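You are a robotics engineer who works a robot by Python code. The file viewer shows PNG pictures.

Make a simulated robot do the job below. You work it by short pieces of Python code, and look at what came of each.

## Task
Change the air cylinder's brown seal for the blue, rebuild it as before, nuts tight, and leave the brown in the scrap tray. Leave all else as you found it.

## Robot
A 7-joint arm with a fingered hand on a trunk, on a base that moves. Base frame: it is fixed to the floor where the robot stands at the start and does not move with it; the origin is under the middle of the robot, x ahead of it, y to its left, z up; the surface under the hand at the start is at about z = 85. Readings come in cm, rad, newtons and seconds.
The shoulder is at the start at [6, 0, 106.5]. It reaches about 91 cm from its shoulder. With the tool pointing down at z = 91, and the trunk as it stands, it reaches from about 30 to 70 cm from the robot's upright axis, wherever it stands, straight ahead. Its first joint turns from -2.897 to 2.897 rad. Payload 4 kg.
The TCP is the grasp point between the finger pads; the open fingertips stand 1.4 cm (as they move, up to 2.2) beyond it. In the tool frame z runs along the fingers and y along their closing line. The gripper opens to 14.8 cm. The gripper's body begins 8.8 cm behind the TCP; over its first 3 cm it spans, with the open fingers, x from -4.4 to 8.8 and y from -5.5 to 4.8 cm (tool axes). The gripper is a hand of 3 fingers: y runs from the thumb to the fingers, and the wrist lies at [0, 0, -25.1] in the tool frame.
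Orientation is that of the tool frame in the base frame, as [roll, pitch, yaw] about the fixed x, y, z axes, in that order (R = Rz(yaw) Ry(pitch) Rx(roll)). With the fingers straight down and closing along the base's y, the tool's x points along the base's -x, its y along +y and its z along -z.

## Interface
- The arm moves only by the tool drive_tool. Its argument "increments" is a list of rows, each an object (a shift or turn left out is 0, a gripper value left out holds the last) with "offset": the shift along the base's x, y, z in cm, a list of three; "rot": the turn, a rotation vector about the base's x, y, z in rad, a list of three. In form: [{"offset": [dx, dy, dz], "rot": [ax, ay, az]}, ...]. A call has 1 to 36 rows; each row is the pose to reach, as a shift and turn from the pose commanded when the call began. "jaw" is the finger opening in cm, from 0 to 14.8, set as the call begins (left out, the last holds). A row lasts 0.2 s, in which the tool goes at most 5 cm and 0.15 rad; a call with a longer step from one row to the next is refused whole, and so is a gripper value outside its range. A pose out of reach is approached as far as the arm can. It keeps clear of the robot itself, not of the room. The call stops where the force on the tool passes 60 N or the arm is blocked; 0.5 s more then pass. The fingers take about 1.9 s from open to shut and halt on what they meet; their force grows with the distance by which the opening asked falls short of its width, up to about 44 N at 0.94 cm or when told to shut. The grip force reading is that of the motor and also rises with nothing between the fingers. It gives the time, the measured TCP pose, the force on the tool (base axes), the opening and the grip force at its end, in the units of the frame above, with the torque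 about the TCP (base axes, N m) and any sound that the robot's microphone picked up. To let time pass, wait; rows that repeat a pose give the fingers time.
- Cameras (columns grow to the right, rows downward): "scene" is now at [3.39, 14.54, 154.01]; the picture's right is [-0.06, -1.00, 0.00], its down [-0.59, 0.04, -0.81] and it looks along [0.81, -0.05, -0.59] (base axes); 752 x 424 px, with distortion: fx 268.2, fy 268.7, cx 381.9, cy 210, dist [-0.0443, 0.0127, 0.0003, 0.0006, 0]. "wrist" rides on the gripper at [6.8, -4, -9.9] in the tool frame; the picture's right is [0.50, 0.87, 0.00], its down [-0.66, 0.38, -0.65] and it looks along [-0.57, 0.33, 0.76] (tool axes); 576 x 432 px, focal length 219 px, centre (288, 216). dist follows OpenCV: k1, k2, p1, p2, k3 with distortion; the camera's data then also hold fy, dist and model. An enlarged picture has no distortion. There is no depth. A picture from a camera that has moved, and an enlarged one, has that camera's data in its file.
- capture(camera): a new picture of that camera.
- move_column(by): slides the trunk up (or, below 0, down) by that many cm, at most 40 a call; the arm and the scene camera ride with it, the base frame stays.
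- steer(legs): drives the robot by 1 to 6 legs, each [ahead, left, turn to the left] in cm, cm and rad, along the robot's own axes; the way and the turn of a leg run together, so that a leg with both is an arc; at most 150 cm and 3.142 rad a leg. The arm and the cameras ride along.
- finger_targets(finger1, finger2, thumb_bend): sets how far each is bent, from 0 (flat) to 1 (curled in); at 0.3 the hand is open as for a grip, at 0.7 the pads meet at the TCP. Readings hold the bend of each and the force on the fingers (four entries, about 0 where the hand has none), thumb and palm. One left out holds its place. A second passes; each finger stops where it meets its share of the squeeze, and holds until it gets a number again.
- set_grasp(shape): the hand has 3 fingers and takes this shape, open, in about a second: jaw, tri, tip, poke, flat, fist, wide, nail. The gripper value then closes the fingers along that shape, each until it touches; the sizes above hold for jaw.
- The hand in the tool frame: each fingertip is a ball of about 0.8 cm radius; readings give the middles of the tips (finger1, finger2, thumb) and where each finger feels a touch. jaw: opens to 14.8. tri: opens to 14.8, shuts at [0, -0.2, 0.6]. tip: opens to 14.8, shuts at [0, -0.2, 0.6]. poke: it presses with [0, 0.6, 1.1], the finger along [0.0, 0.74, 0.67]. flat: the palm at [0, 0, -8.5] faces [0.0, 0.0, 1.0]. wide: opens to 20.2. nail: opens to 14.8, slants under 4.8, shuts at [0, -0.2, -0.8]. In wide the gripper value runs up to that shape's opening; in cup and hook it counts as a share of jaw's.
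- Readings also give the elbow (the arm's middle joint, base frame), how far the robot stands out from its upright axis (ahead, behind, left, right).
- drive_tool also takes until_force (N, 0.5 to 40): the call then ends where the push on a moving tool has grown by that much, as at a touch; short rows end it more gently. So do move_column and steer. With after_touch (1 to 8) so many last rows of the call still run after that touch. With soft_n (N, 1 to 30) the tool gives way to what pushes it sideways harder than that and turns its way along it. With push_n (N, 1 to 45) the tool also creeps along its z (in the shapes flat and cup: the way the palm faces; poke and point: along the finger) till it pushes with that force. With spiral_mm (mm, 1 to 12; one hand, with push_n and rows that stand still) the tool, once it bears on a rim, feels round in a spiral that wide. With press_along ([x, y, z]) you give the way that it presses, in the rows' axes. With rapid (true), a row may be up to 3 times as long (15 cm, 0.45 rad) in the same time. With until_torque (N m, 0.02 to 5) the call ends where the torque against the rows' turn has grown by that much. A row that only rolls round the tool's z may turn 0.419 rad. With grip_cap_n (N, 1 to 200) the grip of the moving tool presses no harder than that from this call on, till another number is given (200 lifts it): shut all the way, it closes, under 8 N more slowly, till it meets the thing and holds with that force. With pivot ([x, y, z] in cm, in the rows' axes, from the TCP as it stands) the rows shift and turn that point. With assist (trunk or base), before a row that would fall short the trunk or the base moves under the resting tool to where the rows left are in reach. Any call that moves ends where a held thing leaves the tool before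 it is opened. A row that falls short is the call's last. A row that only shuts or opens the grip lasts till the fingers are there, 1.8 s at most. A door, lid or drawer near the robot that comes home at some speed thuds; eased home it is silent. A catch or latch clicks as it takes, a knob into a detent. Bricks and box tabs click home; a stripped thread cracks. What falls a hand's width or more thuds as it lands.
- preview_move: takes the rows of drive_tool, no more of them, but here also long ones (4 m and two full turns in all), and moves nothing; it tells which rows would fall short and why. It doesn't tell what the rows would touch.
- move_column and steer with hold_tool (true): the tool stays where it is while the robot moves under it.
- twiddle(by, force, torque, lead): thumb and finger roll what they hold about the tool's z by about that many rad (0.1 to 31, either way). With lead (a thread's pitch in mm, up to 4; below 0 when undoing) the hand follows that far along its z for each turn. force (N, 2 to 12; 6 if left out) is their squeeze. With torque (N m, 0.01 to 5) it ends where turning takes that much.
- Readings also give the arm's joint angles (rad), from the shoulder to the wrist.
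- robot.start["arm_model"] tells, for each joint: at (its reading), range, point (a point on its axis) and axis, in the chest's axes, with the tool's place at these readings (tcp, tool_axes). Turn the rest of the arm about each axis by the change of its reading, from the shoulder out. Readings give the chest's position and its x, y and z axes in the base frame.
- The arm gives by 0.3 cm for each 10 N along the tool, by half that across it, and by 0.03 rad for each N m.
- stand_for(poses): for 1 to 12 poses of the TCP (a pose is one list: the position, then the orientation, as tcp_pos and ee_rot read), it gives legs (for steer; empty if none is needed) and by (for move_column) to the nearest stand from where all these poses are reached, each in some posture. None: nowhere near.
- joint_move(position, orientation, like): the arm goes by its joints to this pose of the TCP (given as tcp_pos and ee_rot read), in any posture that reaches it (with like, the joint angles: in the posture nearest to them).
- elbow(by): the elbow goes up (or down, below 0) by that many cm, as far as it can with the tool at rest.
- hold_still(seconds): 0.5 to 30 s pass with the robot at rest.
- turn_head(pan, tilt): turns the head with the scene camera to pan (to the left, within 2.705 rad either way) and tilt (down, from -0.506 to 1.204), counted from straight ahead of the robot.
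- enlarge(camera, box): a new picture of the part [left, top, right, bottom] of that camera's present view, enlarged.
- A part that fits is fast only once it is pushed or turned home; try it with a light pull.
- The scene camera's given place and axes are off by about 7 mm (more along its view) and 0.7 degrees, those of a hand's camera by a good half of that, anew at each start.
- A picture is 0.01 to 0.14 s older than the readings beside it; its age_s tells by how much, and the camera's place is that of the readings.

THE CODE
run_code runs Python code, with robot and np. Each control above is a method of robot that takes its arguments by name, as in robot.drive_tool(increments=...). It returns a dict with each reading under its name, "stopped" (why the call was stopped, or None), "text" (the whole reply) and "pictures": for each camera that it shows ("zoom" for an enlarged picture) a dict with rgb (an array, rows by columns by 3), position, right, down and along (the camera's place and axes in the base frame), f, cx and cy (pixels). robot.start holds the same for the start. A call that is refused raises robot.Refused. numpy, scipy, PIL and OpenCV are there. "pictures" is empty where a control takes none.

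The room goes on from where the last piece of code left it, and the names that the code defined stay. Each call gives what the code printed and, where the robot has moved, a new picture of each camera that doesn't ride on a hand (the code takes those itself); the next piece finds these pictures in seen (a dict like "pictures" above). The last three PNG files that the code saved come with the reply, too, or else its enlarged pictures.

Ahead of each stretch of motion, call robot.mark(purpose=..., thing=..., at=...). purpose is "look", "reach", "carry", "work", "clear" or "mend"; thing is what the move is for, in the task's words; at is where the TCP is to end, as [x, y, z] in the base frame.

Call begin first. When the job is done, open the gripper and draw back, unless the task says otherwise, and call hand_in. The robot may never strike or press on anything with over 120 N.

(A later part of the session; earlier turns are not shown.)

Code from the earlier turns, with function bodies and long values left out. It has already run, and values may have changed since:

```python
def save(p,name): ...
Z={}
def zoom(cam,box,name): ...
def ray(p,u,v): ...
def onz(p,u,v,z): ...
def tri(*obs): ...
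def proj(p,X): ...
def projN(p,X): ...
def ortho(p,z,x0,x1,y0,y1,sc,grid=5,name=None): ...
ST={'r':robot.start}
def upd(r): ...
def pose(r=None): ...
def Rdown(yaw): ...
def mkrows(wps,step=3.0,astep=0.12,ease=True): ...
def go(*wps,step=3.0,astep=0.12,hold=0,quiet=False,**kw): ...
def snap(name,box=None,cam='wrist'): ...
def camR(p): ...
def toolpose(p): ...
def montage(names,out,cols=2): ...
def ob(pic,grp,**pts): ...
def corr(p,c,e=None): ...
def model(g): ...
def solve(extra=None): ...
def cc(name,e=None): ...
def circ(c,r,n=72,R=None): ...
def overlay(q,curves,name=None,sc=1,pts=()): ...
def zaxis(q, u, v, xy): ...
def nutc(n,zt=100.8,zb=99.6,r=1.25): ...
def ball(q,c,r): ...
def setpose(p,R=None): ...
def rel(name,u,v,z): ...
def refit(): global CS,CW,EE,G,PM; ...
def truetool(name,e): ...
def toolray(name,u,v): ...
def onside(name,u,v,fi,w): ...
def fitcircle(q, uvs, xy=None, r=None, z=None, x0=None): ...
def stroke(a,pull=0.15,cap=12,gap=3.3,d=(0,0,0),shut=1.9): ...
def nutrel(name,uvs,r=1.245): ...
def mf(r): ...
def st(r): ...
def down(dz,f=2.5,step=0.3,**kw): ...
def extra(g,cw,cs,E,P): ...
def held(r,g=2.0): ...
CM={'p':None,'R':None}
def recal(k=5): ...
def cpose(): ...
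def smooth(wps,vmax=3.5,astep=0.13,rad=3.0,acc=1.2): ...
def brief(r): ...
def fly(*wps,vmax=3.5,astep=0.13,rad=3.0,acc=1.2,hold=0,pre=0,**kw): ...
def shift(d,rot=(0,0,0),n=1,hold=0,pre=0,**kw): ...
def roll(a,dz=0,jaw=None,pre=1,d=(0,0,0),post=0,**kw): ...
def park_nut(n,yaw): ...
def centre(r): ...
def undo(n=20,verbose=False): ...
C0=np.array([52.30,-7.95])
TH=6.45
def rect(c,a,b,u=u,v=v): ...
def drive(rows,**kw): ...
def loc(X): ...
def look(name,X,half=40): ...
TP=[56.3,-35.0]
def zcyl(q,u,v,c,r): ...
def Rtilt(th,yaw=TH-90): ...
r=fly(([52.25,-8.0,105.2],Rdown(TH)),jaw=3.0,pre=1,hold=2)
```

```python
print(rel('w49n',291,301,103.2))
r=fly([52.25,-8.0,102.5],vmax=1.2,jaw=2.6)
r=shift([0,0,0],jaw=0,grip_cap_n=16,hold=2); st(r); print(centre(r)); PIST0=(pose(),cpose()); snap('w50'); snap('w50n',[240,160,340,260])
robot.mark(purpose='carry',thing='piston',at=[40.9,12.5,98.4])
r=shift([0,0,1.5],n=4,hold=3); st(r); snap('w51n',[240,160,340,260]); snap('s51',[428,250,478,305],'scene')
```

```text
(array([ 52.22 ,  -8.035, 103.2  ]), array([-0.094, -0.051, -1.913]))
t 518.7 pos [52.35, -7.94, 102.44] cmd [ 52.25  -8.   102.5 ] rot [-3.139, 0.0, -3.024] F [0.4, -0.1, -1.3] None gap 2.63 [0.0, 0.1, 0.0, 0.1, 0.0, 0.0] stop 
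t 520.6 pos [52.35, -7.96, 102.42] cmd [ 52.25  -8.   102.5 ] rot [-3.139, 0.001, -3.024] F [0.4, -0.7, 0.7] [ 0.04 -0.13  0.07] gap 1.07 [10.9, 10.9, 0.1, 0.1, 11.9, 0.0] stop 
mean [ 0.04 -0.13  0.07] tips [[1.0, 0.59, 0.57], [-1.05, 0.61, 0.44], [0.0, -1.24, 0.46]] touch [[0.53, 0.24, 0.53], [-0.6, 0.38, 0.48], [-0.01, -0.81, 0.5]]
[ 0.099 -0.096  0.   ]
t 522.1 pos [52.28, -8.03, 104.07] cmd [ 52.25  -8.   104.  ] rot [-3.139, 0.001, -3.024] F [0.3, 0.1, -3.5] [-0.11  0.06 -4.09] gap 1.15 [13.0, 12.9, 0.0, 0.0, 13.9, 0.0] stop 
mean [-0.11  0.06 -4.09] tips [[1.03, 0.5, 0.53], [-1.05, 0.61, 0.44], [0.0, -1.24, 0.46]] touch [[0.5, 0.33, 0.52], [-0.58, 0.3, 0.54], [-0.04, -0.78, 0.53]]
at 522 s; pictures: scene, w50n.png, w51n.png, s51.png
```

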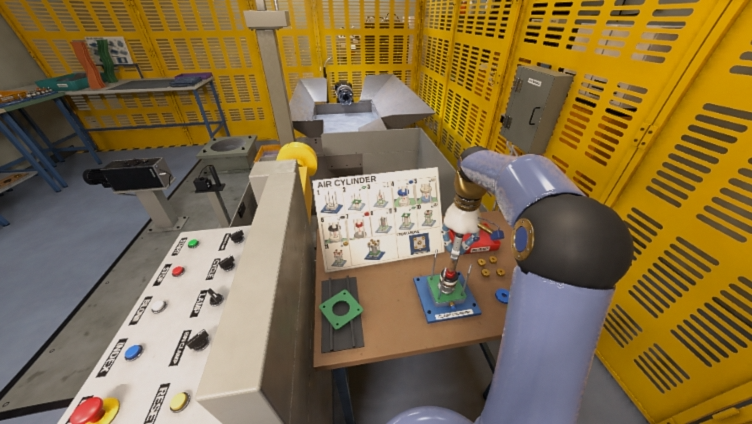

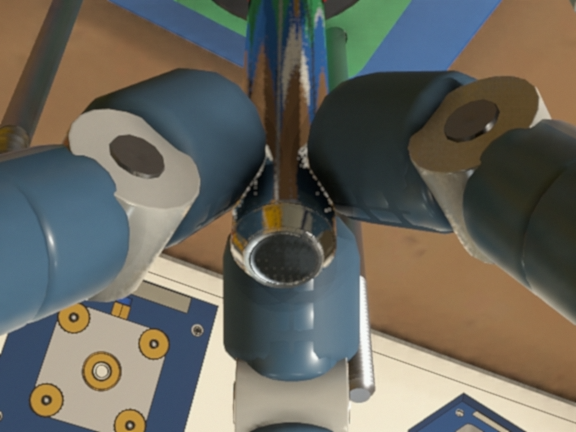

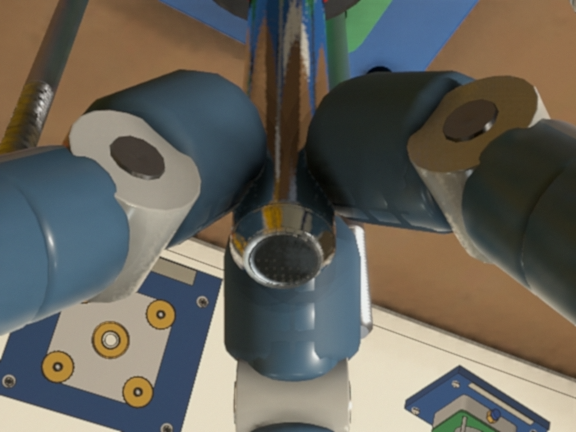

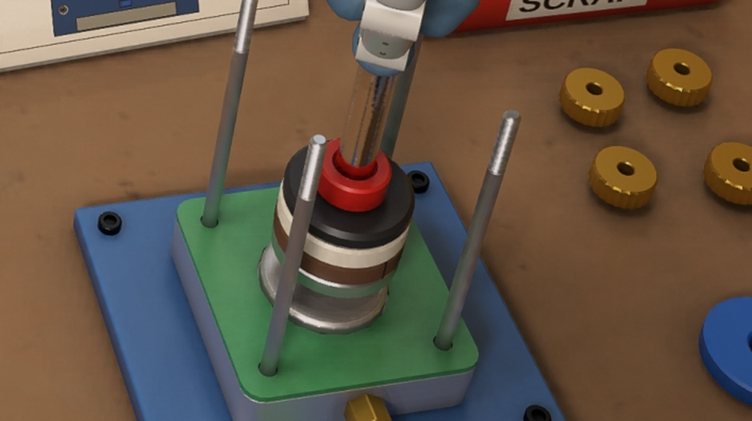

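```python
r=fly([52.25,-8.0,116.3],vmax=2.5,acc=0.8); st(r)
snap('s52',[432,272,464,300],'scene'); snap('w52'); snap('w52n',[240,160,340,260])
```

```text
t 524.2 pos [52.3, -7.9, 116.29] cmd [ 52.25  -8.   116.3 ] rot [-3.139, 0.001, -3.024] F [0.1, 0.3, -4.0] None gap 1.16 [12.8, 13.3, 0.0, 0.0, 14.7, 0.1] stop 
mean None tips [[0.97, 0.48, 0.53], [-1.05, 0.61, 0.44], [0.0, -1.24, 0.46]] touch [[0.52, 0.3, 0.48], [-0.58, 0.34, 0.54], [-0.07, -0.81, 0.5]]
at 524 s; pictures: scene, s52.png, w52.png, w52n.png
```

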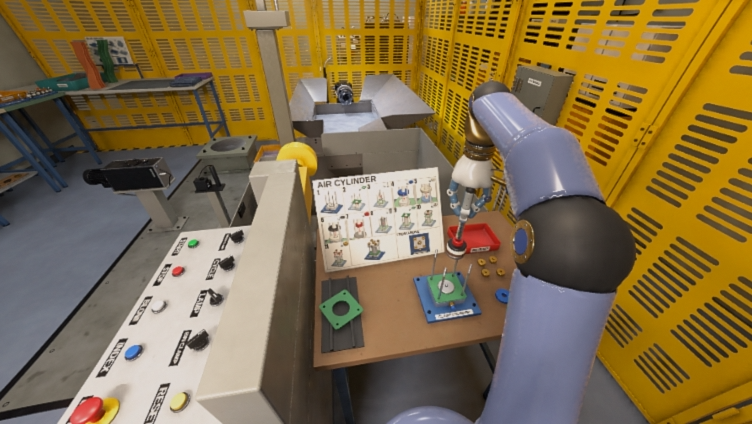

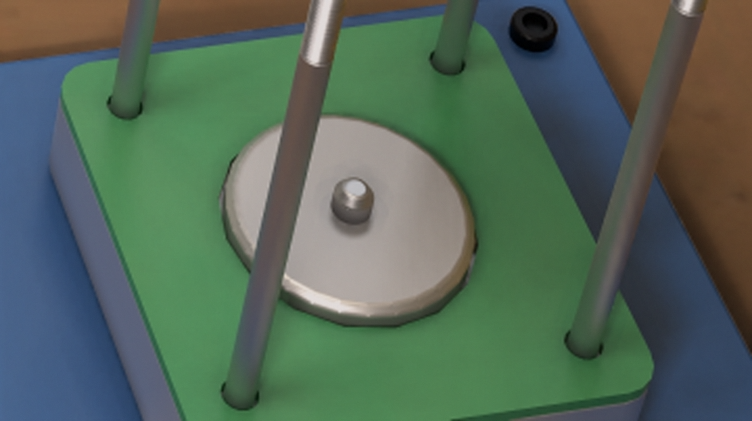

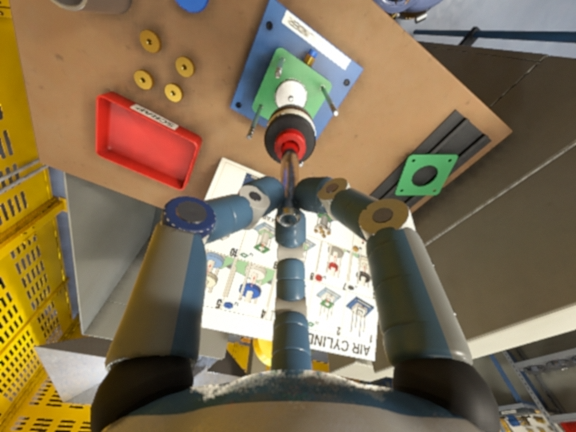

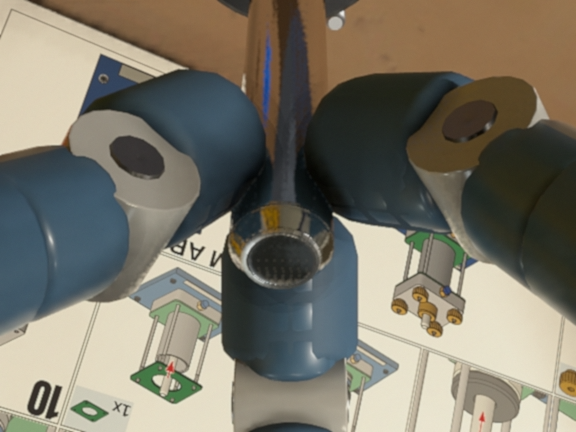

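```python
PP=np.array([40.9,12.5,0])
r=fly(([48,2,116.3],Rdown(TH-20)),(PP+[0,0,110],Rdown(TH-60)),PP+[0,0,99.6],rad=5,vmax=2.5,astep=0.1,acc=0.5,hold=1); st(r); snap('w53')
if held(r,0.9):
    r=down(2.2,f=3.0,step=0.2); st(r); print(r['torque'])
snap('w54'); snap('s54',[340,270,420,360],'scene')
```

```text
t 529.1 pos [40.64, 12.49, 99.66] cmd [40.9 12.5 99.6] rot [-3.139, 0.004, 2.212] F [-0.1, -0.6, -4.7] None gap 1.21 [11.9, 15.3, 0.0, 0.0, 15.3, 0.0] stop 
mean None tips [[0.99, 0.47, 0.47], [-1.09, 0.51, 0.46], [-0.08, -1.46, 0.58]] touch [[0.54, 0.13, 0.51], [-0.72, 0.21, 0.52], [-0.06, -0.89, 0.46]]
t 531.2 pos [40.73, 12.59, 98.43] cmd [40.9  12.5  98.43] rot [-3.141, 0.004, 2.212] F [-0.9, 0.5, -4.2] None gap 1.19 [11.6, 15.6, 0.0, 0.1, 14.1, 0.1] stop stopped in row 8: the force on the tool changed by as much as was aske
mean None tips [[0.85, 0.42, 0.57], [-1.09, 0.51, 0.46], [-0.05, -1.3, 0.49]] touch [[0.47, 0.18, 0.49], [-0.76, 0.2, 0.56], [-0.06, -0.82, 0.54]]
[0.01, -0.01, 0.01]
at 531 s; pictures: scene, w53.png, w54.png, s54.png
```

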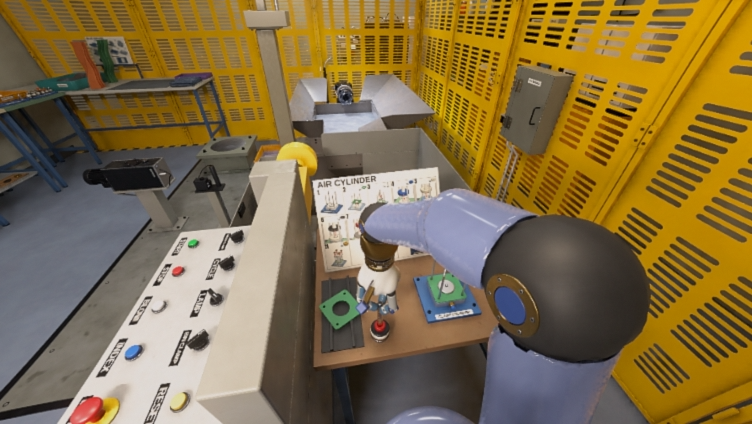

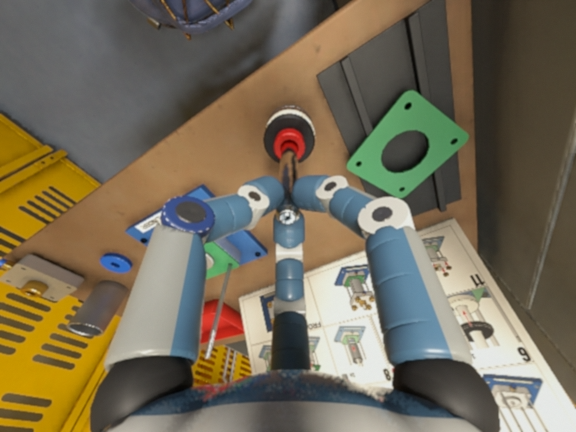

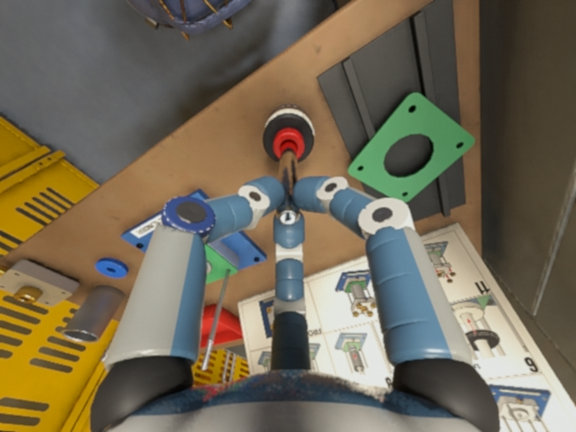

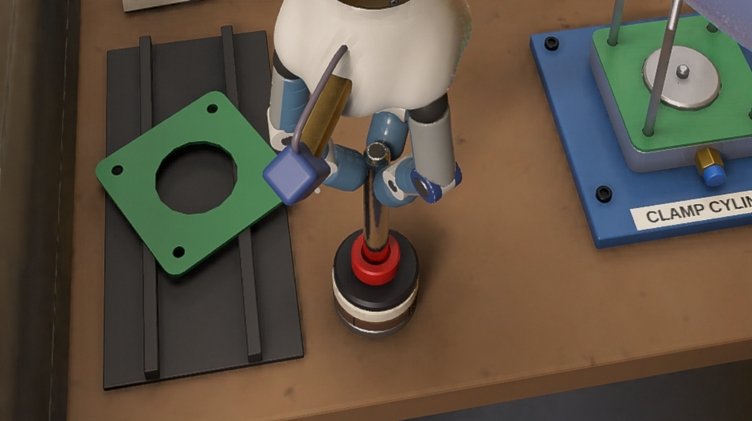

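```python
r=shift([0,0,-0.2],hold=3)
if mf(r)[2]<-2: r=shift([0,0,-0.12],hold=3)
robot.mark(purpose='clear',thing='piston',at=[40.9,12.5,104])
r=shift([0,0,0],jaw=4.0,hold=3); st(r)
snap('w55'); snap('w55n',[240,160,340,260]); snap('w55b',[240,90,340,175]); snap('s55',[355,290,405,350],'scene')
```

```text
t 532.0 pos [40.71, 12.6, 98.39] cmd [40.9  12.5  98.23] rot [-3.141, 0.004, 2.212] F [-1.2, -0.9, 1.1] [-0.75 -0.2   0.12] gap 1.17 [12.3, 16.0, 0.1, 0.0, 15.4, 0.1] stop 
t 534.9 pos [40.72, 12.62, 98.39] cmd [40.9  12.5  98.23] rot [-3.141, 0.004, 2.212] F [-0.6, -0.1, -0.2] [-0.35 -0.05  0.08] gap 3.96 [0.0, 0.1, 0.0, 0.0, 0.0, 0.0] stop 
mean [-0.35 -0.05  0.08] tips [[2.46, 1.33, 0.6], [-2.39, 1.44, 0.57], [0.03, -2.73, 0.55]] touch None
at 535 s; pictures: scene, w55n.png, w55b.png, s55.png
```

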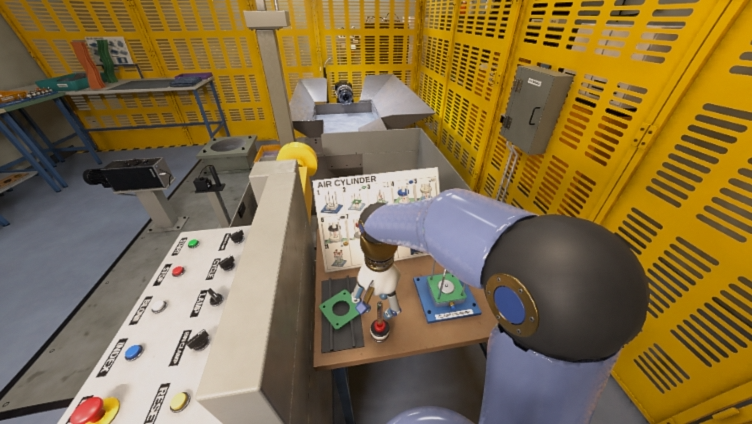

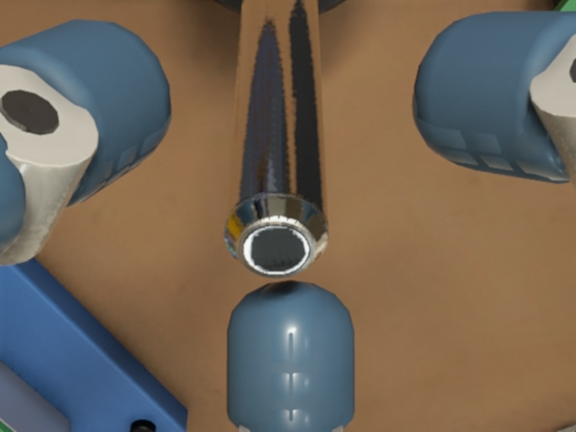

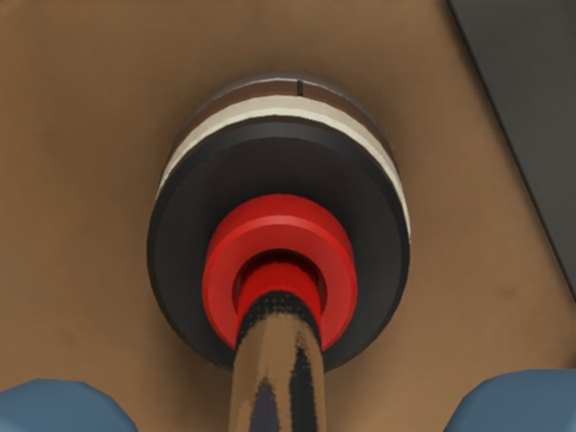

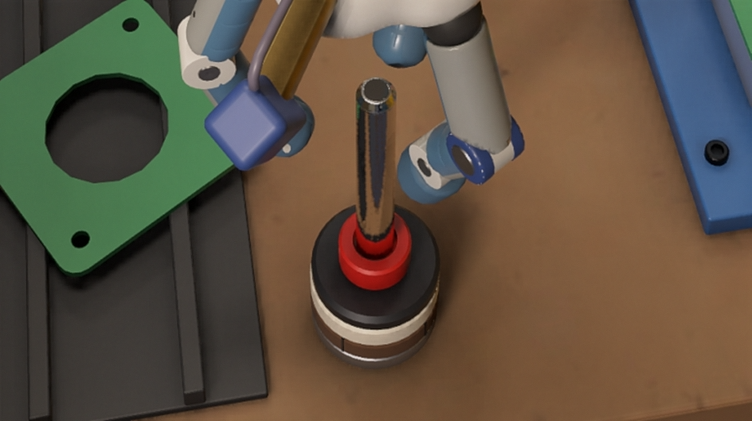

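```python
X,d=rel('w55n',276,250,99.0); print(X,d)
print(fitcircle(cc('w55b'),[(147,255),(410,255),(175,335),(380,335),(160,195),(395,195)],z=88.25,x0=[41,12.5,2.4]))
print(onz(cc('s55'),376,91,99.0))
PR=np.array([X[0],X[1],0])
PIN=np.array([0,1.72,0.57]); RT=Rtilt(28)
def tcp_for(c,R=None,pin=None):
    R=RT if R is None else R; return np.asarray(c,float)-R.apply(PIN if pin is None else pin)
robot.mark(purpose='reach',thing='rings above the brown seal',at=[float(x) for x in tcp_for(PR+[0,0,87.5])])
r=upd(robot.finger_targets(finger1=0.49,finger2=0.49,thumb_bend=0.3)); print(r['bend'],r['fingertips'])
r=fly((tcp_for(PR+[0,0,97.0]),RT),tcp_for(PR+[0,0,90.5]),vmax=2.0,astep=0.12,rad=1.5,hold=1); print(r['bend'],r['fingertips'],r['joint angles'])
snap('w56'); snap('s56',[345,270,420,360],'scene')
```

```text
[40.72  12.298 99.   ] [-0.196 -0.098  0.66 ]
((array([40.739, 12.247]), np.float64(2.41855761115865), 88.25), array([-0.016,  0.006,  0.012, -0.008,  0.006, -0.   ]))
[40.781 12.33  99.   ]
[0.49, 0.49, 0.48] [[3.99, 2.35, 0.64], [-4.01, 2.35, 0.66], [0.07, -6.05, 0.92]]
  !! off the command by [-0.075  0.033  4.044] [-0.007  0.002 -0.001]
t 538.3 pos [38.87, 12.13, 94.24] cmd [38.87 12.13 94.24] rot [2.656, 0.007, 1.682] F [0.1, 0.0, -0.5] None gap 10.17 [0.1, 0.0, 0.0, 0.0, 0.1, 0.1] stop 
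[0.49, 0.49, 0.31] [[3.99, 2.35, 0.64], [-4.01, 2.35, 0.66], [-0.05, -8.78, 0.47]] [0.171, -0.075, 0.632, 2.56, -0.604, 0.223, 0.92]
at 538 s; pictures: scene, w56.png, s56.png
```

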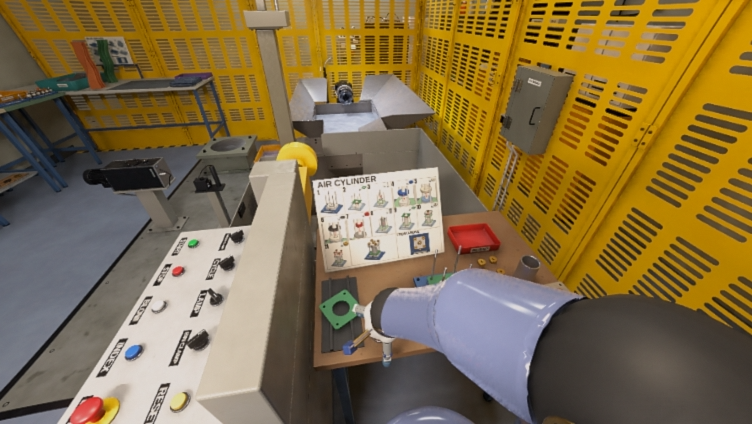

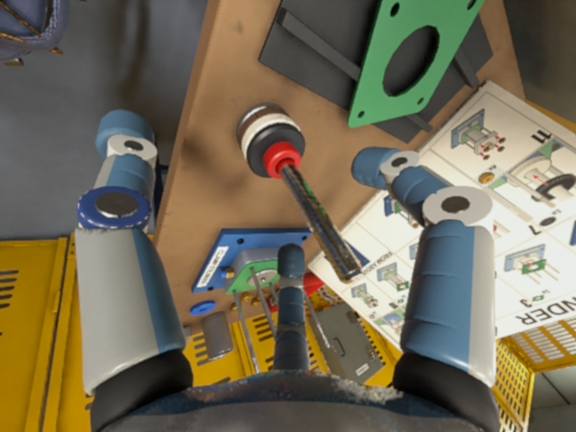

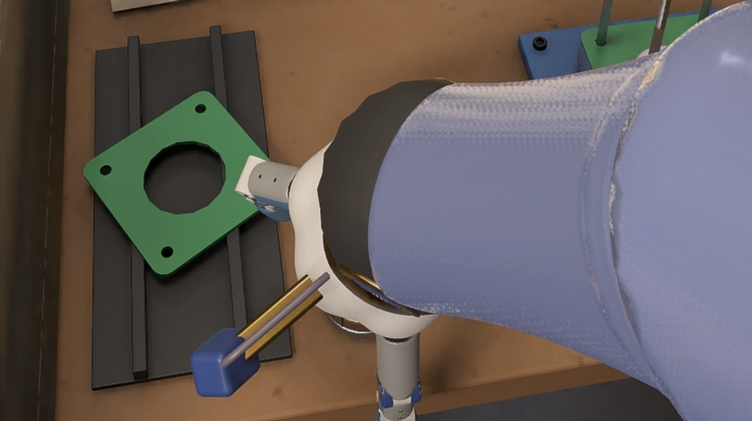

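```python
print(ST['r']['text'])
r=upd(robot.move_column(by=-16,hold_tool=True)); print(r['text'])
CM['p'],CM['R']=pose(r)
rows=smooth([(tcp_for(PR+[0,0,86.0]),RT)]); print(robot.preview_move(increments=rows)['text'])
```

```text
time: 538.3
tcp_pos: [38.87, 12.13, 94.24]
ee_rot: [2.656, 0.007, 1.682]
ft_force: [0.1, 0.0, -0.5]
torque: [-0.03, -0.02, -0.03]
finger_gap: 10.17
finger_force: 0.2
shape: fingers
bend: [0.49, 0.49, 0.31]
finger forces: [0.1, 0.0, 0.0, 0.0, 0.1, 0.1]
fingertips: [[3.99, 2.35, 0.64], [-4.01, 2.35, 0.66], [-0.05, -8.78, 0.47]]
joint angles: [0.171, -0.075, 0.632, 2.56, -0.604, 0.223, 0.92]
elbow: [6.71, 2.22, 140.53]
out of reach, approached as far as the arm can: row 9 (row 9: joint 4 at its end (1 is at the shoulder); short by 1.7 cm and 0.0 rad)
joints allow a turn about the tool's z of: [3.491, -4.014]
trunk travel left (down, up): [-50.0, 9.0]
robot x, y, heading: [-0.09, 0.24, -0.003]
stands out: [43.0, 28.5, 32.8, 26.1]
chest position: [0.06, 0.08, 106.55]
chest axes: [[1.0, 0.0, -0.0001], [0.0, 1.0, -0.0002], [0.0001, 0.0002, 1.0]]
head pan, tilt: [-0.059, 0.632]
time: 541.2
tcp_pos: [38.96, 12.16, 94.49]
ee_rot: [2.654, 0.007, 1.682]
ft_force: [-0.5, -0.5, 0.7]
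torque: [0.02, -0.01, 0.03]
finger_gap: 10.18
finger_force: 0.1
shape: fingers
bend: [0.49, 0.49, 0.31]
finger forces: [0.1, 0.0, 0.0, 0.0, 0.0, 0.0]
fingertips: [[3.99, 2.35, 0.64], [-4.01, 2.35, 0.66], [-0.05, -8.78, 0.47]]
joint angles: [-0.105, -0.361, 0.284, 2.241, -0.052, 0.782, 0.311]
elbow: [-2.71, 0.02, 123.32]
trunk travel left (down, up): [-34.0, 25.0]
robot x, y, heading: [-0.09, 0.24, -0.003]
stands out: [43.0, 28.5, 32.8, 26.1]
chest position: [0.11, 0.01, 90.56]
chest axes: [[1.0, 0.0, 0.0], [0.0, 1.0, -0.0001], [0.0, 0.0001, 1.0]]
head pan, tilt: [-0.059, 0.632]
every row is in reach
fingertips at the last pose, as now bent (base frame): [[40.8, 16.4, 86.2], [41.6, 8.4, 86.1], [31.5, 11.3, 81.1]]
at 541 s; pictures: scene
```

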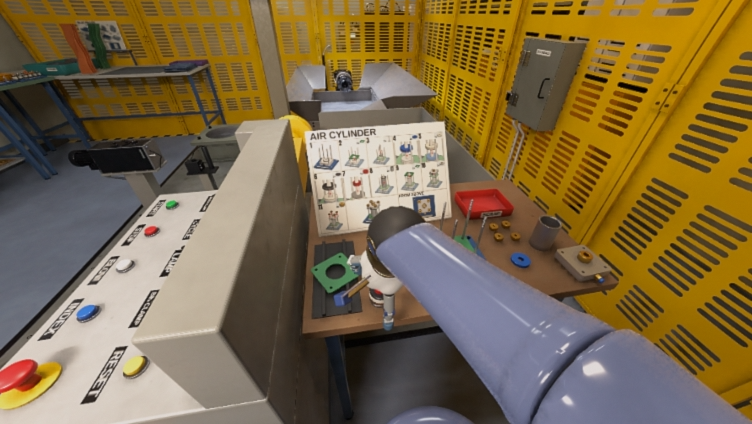

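```python
r=fly((tcp_for(PR+[0,0,87.55]),RT),vmax=1.5,acc=0.7,hold=2); print(r['fingertips'],r['joint angles'])
snap('w57'); snap('w57n',[225,120,405,255]); snap('w57t',[330,270,500,400])
```

```text
t 543.1 pos [38.81, 12.14, 87.08] cmd [38.95 12.1  87.25] rot [2.655, -0.003, 1.683] F [0.1, -0.1, 0.2] [0.12 0.46 0.02] gap 10.18 [0.1, 0.1, 0.0, 0.1, 0.1, 0.1] stop 
[[3.99, 2.35, 0.64], [-4.01, 2.35, 0.66], [-0.05, -8.78, 0.47]] [-0.073, -0.281, 0.344, 2.419, -0.101, 0.525, 0.391]
at 543 s; pictures: scene, w57.png, w57n.png, w57t.png
```

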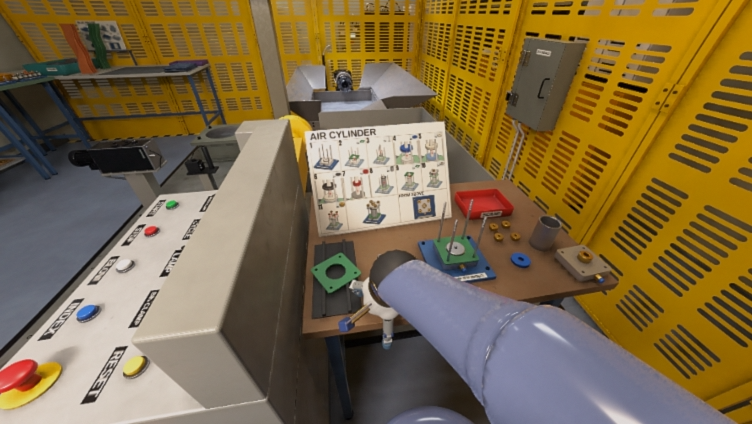

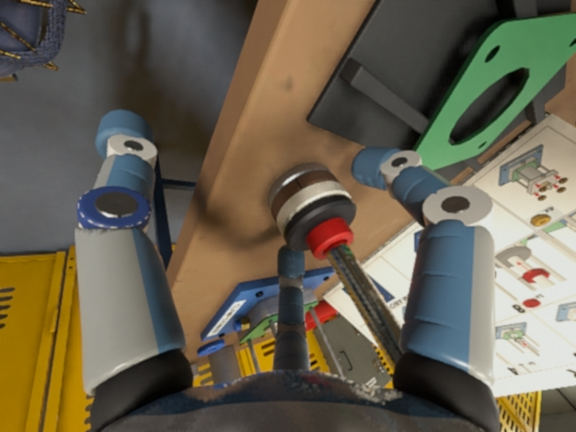

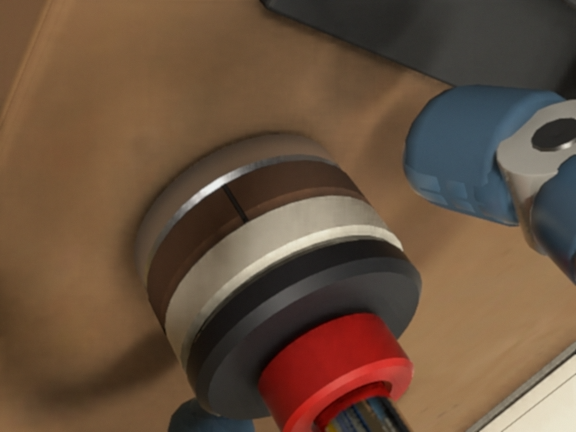

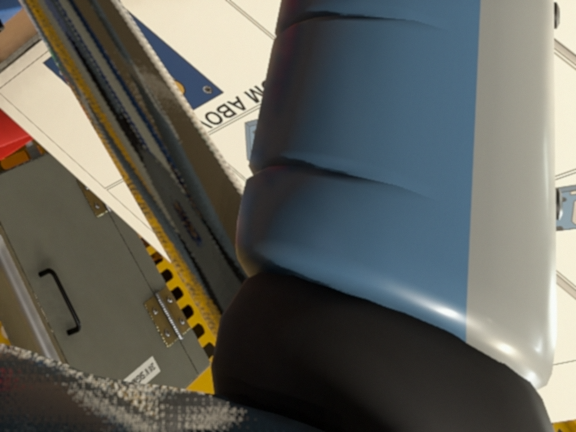

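```python
q=cc('w57n'); pt,Rt_=toolpose(Z['w57n']); pinW=pt+Rt_.apply(PIN); print('pinch',pinW)
def fitring(q,pts,r,x0):
    (c,rr,z),f=fitcircle(q,pts,r=r,x0=x0); return np.r_[c,z],f
for nm,pts,z in [('white top',[(190,340),(240,272),(300,237),(350,225),(390,230)],87.5),('white bot',[(168,315),(205,255),(260,215),(320,196),(365,200)],86.8),('flange bot',[(137,240),(160,195),(220,150),(280,132),(320,142)],85.1),('black top',[(198,392),(225,335),(290,280),(360,257),(405,263),(421,290),(205,408)],88.2)]:
    print(nm,*fitring(q,pts,2.42,[40.7,12.3,z]), fitcircle(q,pts,r=2.42,xy=PR,x0=[z])[0][2])
cur=[circ([PR[0],PR[1],z],2.42) for z in (85.05,85.8,86.7,87.6,88.25)]
overlay(q,cur,'a.png',sc=2,pts=[pinW])
```

```text
pinch [40.601 12.308 87.407]
white top [41.131 12.288 87.322] [-0.01   0.02   0.004 -0.032  0.018] 87.55310297583236
white bot [40.688 12.456 86.861] [ 0.001 -0.007  0.015 -0.012  0.004] 86.77663959670615
flange bot [40.716 12.437 85.055] [-0.005  0.014 -0.021  0.017 -0.006] 84.98719421938759
black top [40.777 12.34  88.252] [-0.033 -0.058  0.094 -0.002 -0.068  0.027  0.032] 88.2679109012314
at 543 s; pictures: a.png
```

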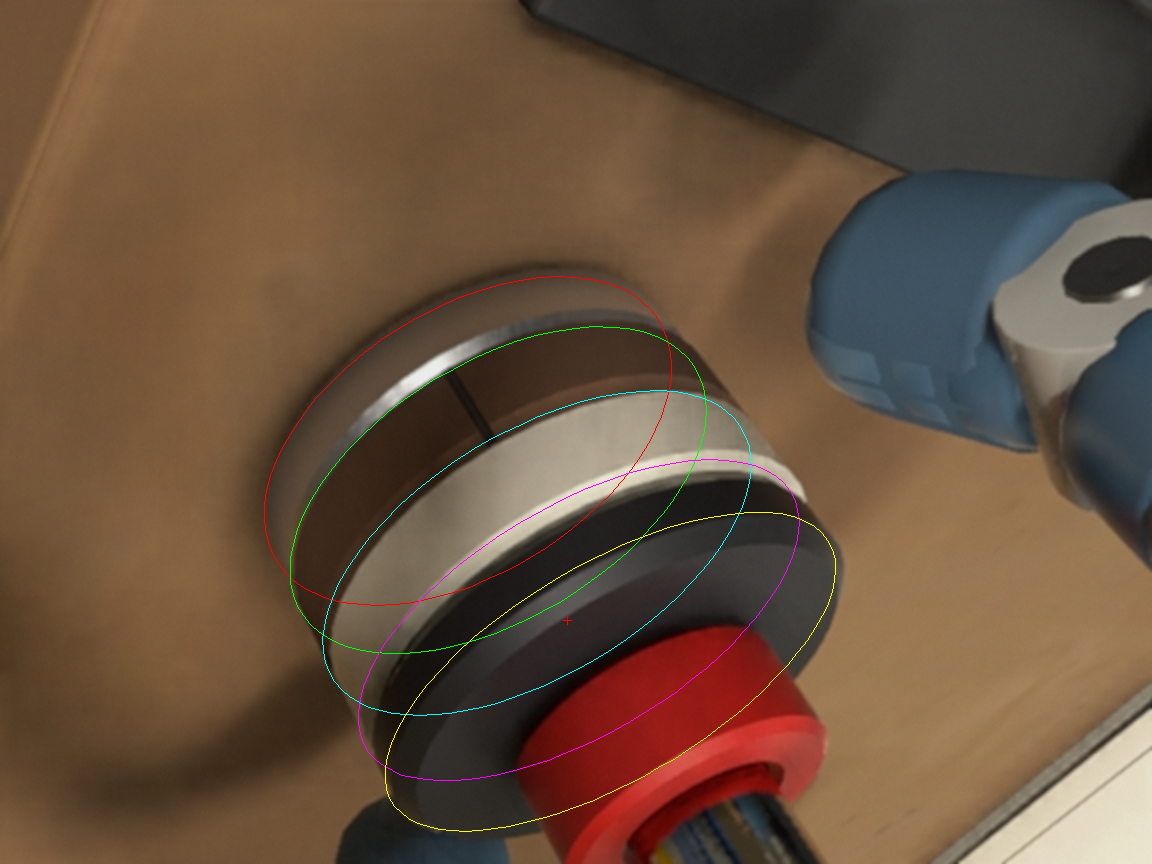

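```python
r=shift([0.18,0.05,0.1],hold=1,grip_cap_n=8)
r=upd(robot.finger_targets(finger1=0.64,finger2=0.64)); print(r['text'])
snap('w58n',[225,120,405,255])
```

```text
t 543.8 pos [38.97, 12.2, 87.24] cmd [39.13 12.15 87.35] rot [2.653, -0.003, 1.68] F [-0.6, -0.5, -0.8] None gap 10.26 [0.1, 0.1, 0.0, 0.1, 0.0, 0.0] stop 
time: 545.1
tcp_pos: [38.98, 12.2, 87.24]
ee_rot: [2.655, -0.002, 1.683]
ft_force: [0.4, -0.1, 0.6]
mean force: [0.09, -0.09, -0.03]
torque: [-0.05, -0.01, -0.01]
finger_gap: 9.48
finger_force: 0.5
shape: fingers
bend: [0.55, 0.54, 0.3]
finger forces: [0.5, 0.6, 0.0, 0.0, 0.1, 0.1]
fingertips: [[3.12, 1.76, 0.81], [-3.2, 1.87, 0.86], [-0.06, -8.8, 0.48]]
touch: [[2.44, 1.61, 0.69], [-2.47, 1.64, 0.64], -]
joint angles: [-0.072, -0.276, 0.342, 2.412, -0.103, 0.527, 0.389]
elbow: [0.21, 0.73, 124.12]
trunk travel left (down, up): [-34.0, 25.0]
robot x, y, heading: [-0.09, 0.24, -0.003]
stands out: [42.7, 28.5, 32.8, 26.1]
chest position: [0.11, 0.01, 90.56]
chest axes: [[1.0, 0.0, 0.0], [0.0, 1.0, -0.0001], [0.0, 0.0001, 1.0]]
head pan, tilt: [-0.059, 0.632]
at 545 s; pictures: scene, w58n.png
```

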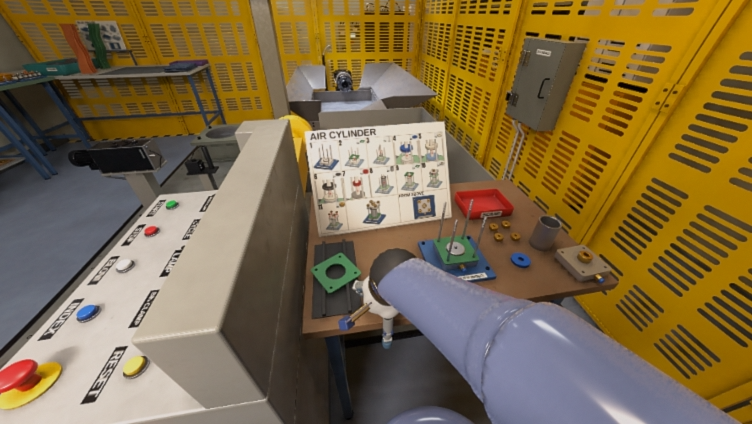

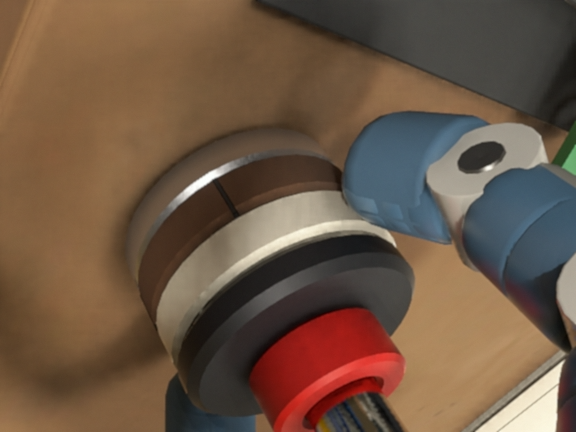

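```python
r=upd(robot.hold_still(seconds=1.0)); print(r['bend'],r['fingertips'],r['finger forces'],r.get('touch'),mf(r),r['finger_force'])
snap('w59n',[225,120,405,255])
```

```text
[0.55, 0.55, 0.3] [[3.01, 1.71, 0.78], [-3.07, 1.66, 0.82], [-0.06, -8.8, 0.48]] [2.7, 2.6, 0.1, 0.0, 0.0, 0.1] [[2.38, 1.56, 0.58], [-2.51, 1.59, 0.69], None] [1.07 0.19 0.91] 2.7
at 546 s; pictures: scene, w59n.png
```

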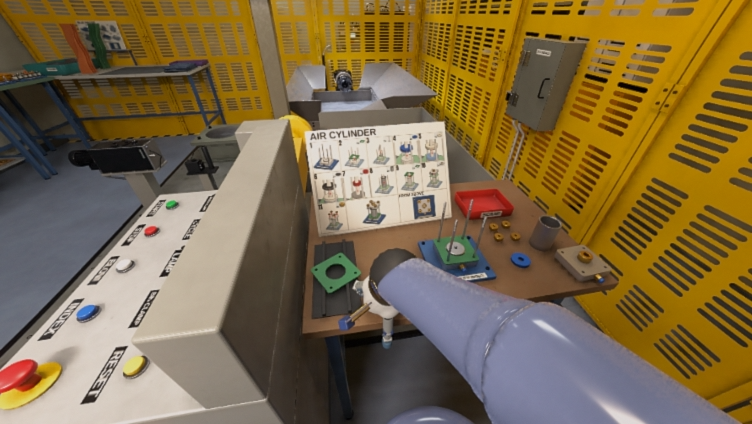

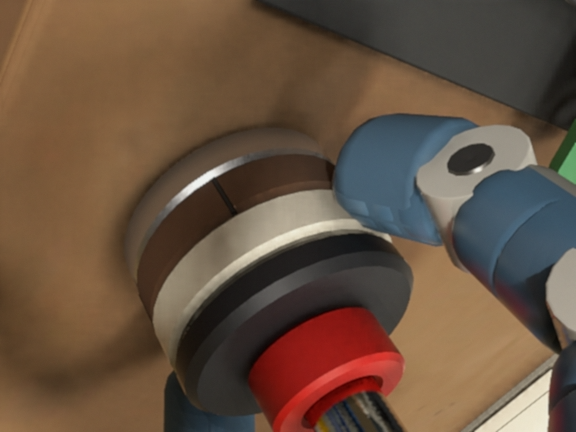

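```python
r=shift([0.1,0,0.08],grip_cap_n=14,hold=3); print(r['bend'],r['fingertips'],r.get('touch'))
snap('w60n',[225,120,405,255])
```

```text
t 546.9 pos [39.05, 12.17, 87.3] cmd [39.23 12.15 87.43] rot [2.656, -0.002, 1.683] F [-0.2, -0.1, 0.1] [-0.42 -0.07 -0.11] gap 9.32 [2.5, 2.4, 0.1, 0.0, 0.1, 0.0] stop 
[0.55, 0.55, 0.3] [[3.02, 1.6, 0.76], [-3.07, 1.66, 0.82], [-0.06, -8.8, 0.48]] [[2.45, 1.5, 0.64], [-2.47, 1.53, 0.72], None]
at 547 s; pictures: scene, w60n.png
```

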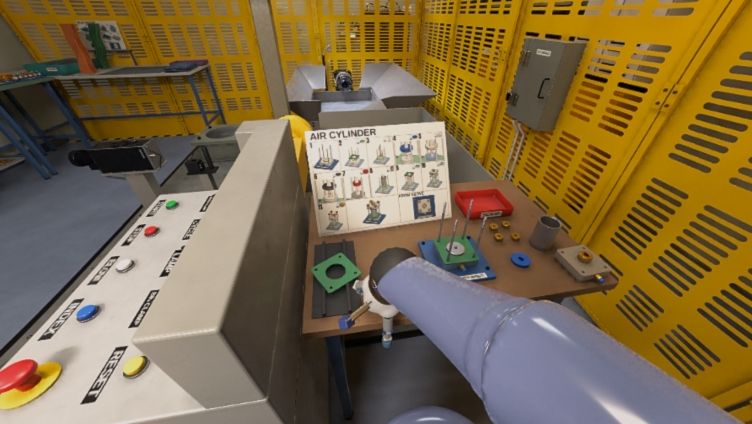

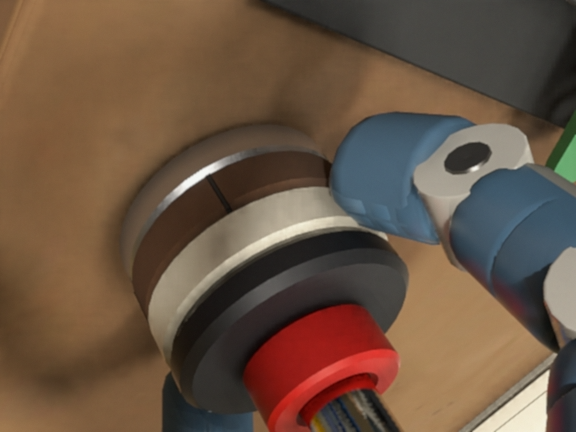

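```python
r=upd(robot.finger_targets(finger1=0.72,finger2=0.72)); print(r['bend'],r['fingertips'],r['finger forces'],r.get('touch'),mf(r),r['finger_force'])
snap('w61n',[225,120,405,255])
```

```text
[0.55, 0.54, 0.3] [[3.01, 1.6, 1.0], [-3.06, 1.6, 1.0], [-0.06, -8.8, 0.48]] [2.8, 2.4, 0.0, 0.0, 0.1, 0.0] [[2.43, 1.39, 0.92], [-2.5, 1.5, 0.88], None] [-0.32  0.2   1.05] 2.2
at 548 s; pictures: scene, w61n.png
```

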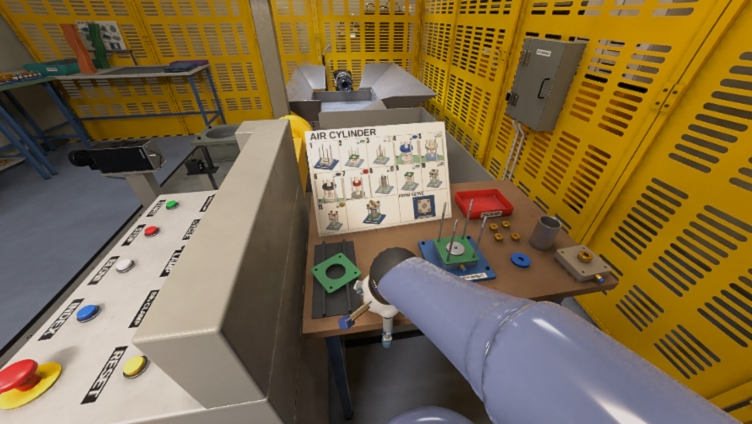

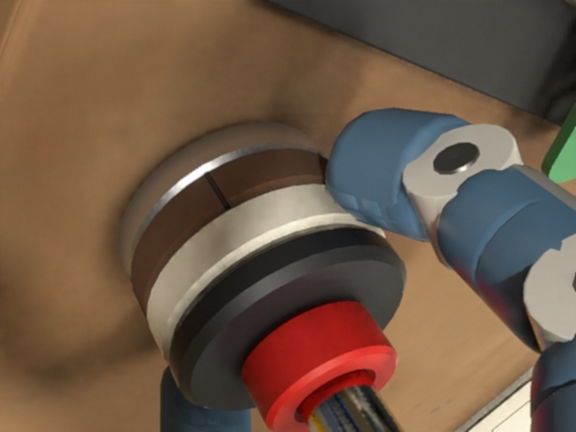

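```python
r=upd(robot.hold_still(seconds=1.0)); print(r['bend'],r['fingertips'],r['finger forces'],r.get('touch'),mf(r),r['finger_force'])
snap('w62n',[225,120,405,255])
```

```text
[0.55, 0.54, 0.3] [[3.01, 1.6, 1.0], [-3.06, 1.6, 1.0], [-0.06, -8.8, 0.48]] [2.8, 2.4, 0.0, 0.0, 0.0, 0.1] [[2.4, 1.45, 0.86], [-2.49, 1.52, 0.79], None] [-0.05  0.34  2.27] 3.2
at 549 s; pictures: scene, w62n.png
```

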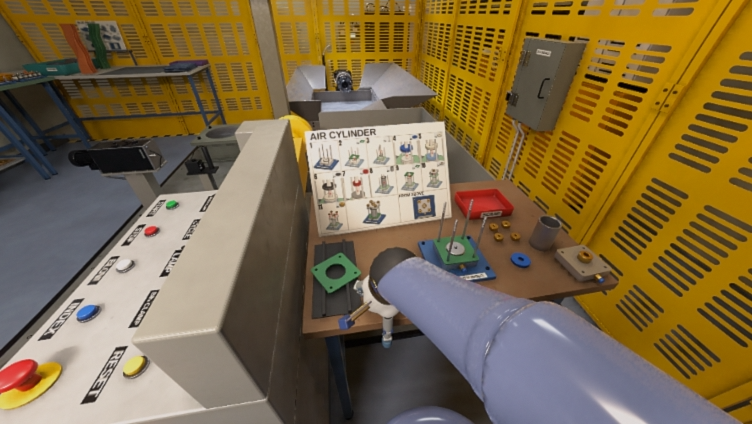

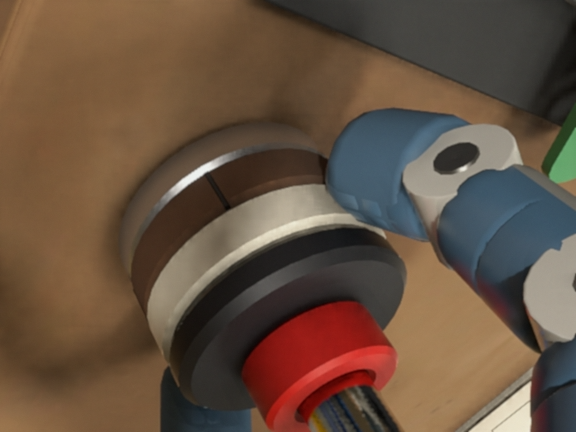

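```python
robot.mark(purpose='carry',thing='rings above the brown seal',at=[38.7,3.2,86])
r=shift([0,0,2.0],n=5,hold=3); print(r['bend'],r['fingertips'],r.get('touch'))
snap('w63n',[225,120,405,255]); snap('w63')
```

```text
t 550.8 pos [39.02, 12.24, 89.33] cmd [39.23 12.15 89.43] rot [2.653, -0.001, 1.683] F [-0.1, 0.4, 4.8] [0.16 0.08 1.89] gap 8.86 [2.8, 2.1, 0.1, 0.0, 0.0, 0.2] stop 
[0.58, 0.57, 0.3] [[2.31, 1.38, 1.14], [-2.7, 1.49, 1.15], [0.01, -8.66, 0.53]] [[2.11, 1.06, 1.43], [-2.32, 1.15, 1.51], None]
at 551 s; pictures: scene, w63n.png, w63.png
```

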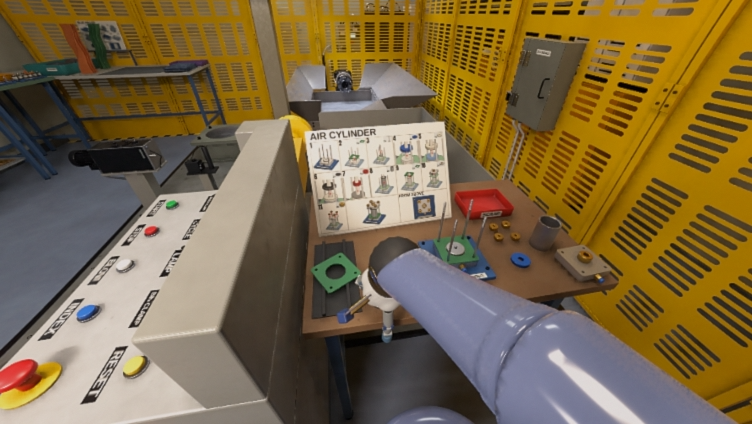

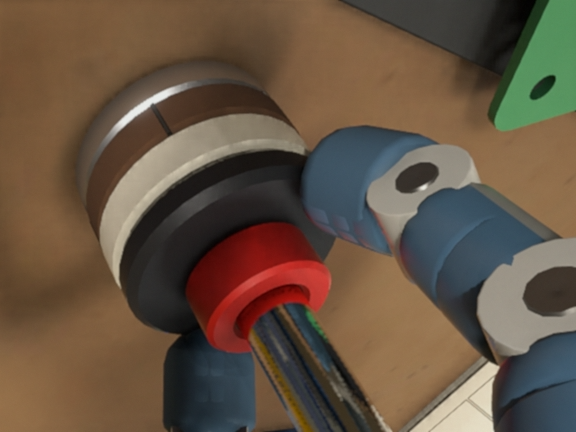

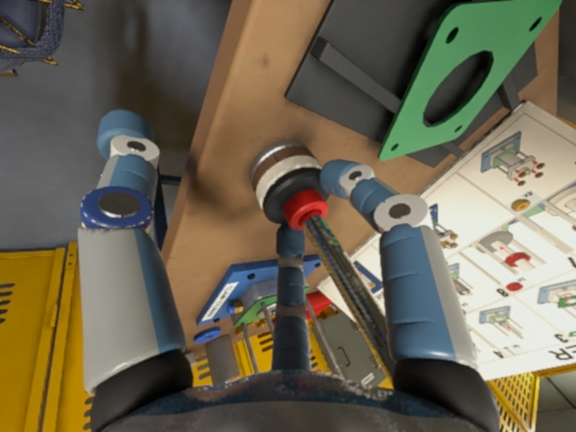

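```python
robot.mark(purpose='mend',thing='rings above the brown seal',at=[39,12.2,89.3])
r=upd(robot.finger_targets(finger1=0.49,finger2=0.49)); print(r['bend'],r['fingertips'],r['finger forces'],mf(r))
snap('w64n',[225,120,405,255]); q=cc('w64n')
overlay(q,[circ([PR[0],PR[1],z],2.42) for z in (85.05,85.8,86.7,87.6,88.25)],'a.png',sc=2)
```

```text
[0.52, 0.5, 0.3] [[3.6, 2.0, 0.77], [-3.93, 2.24, 0.76], [0.01, -8.66, 0.53]] [0.1, 0.0, 0.0, 0.0, 0.1, 0.0] [-0.04  0.46  0.88]
at 552 s; pictures: scene, w64n.png, a.png
```

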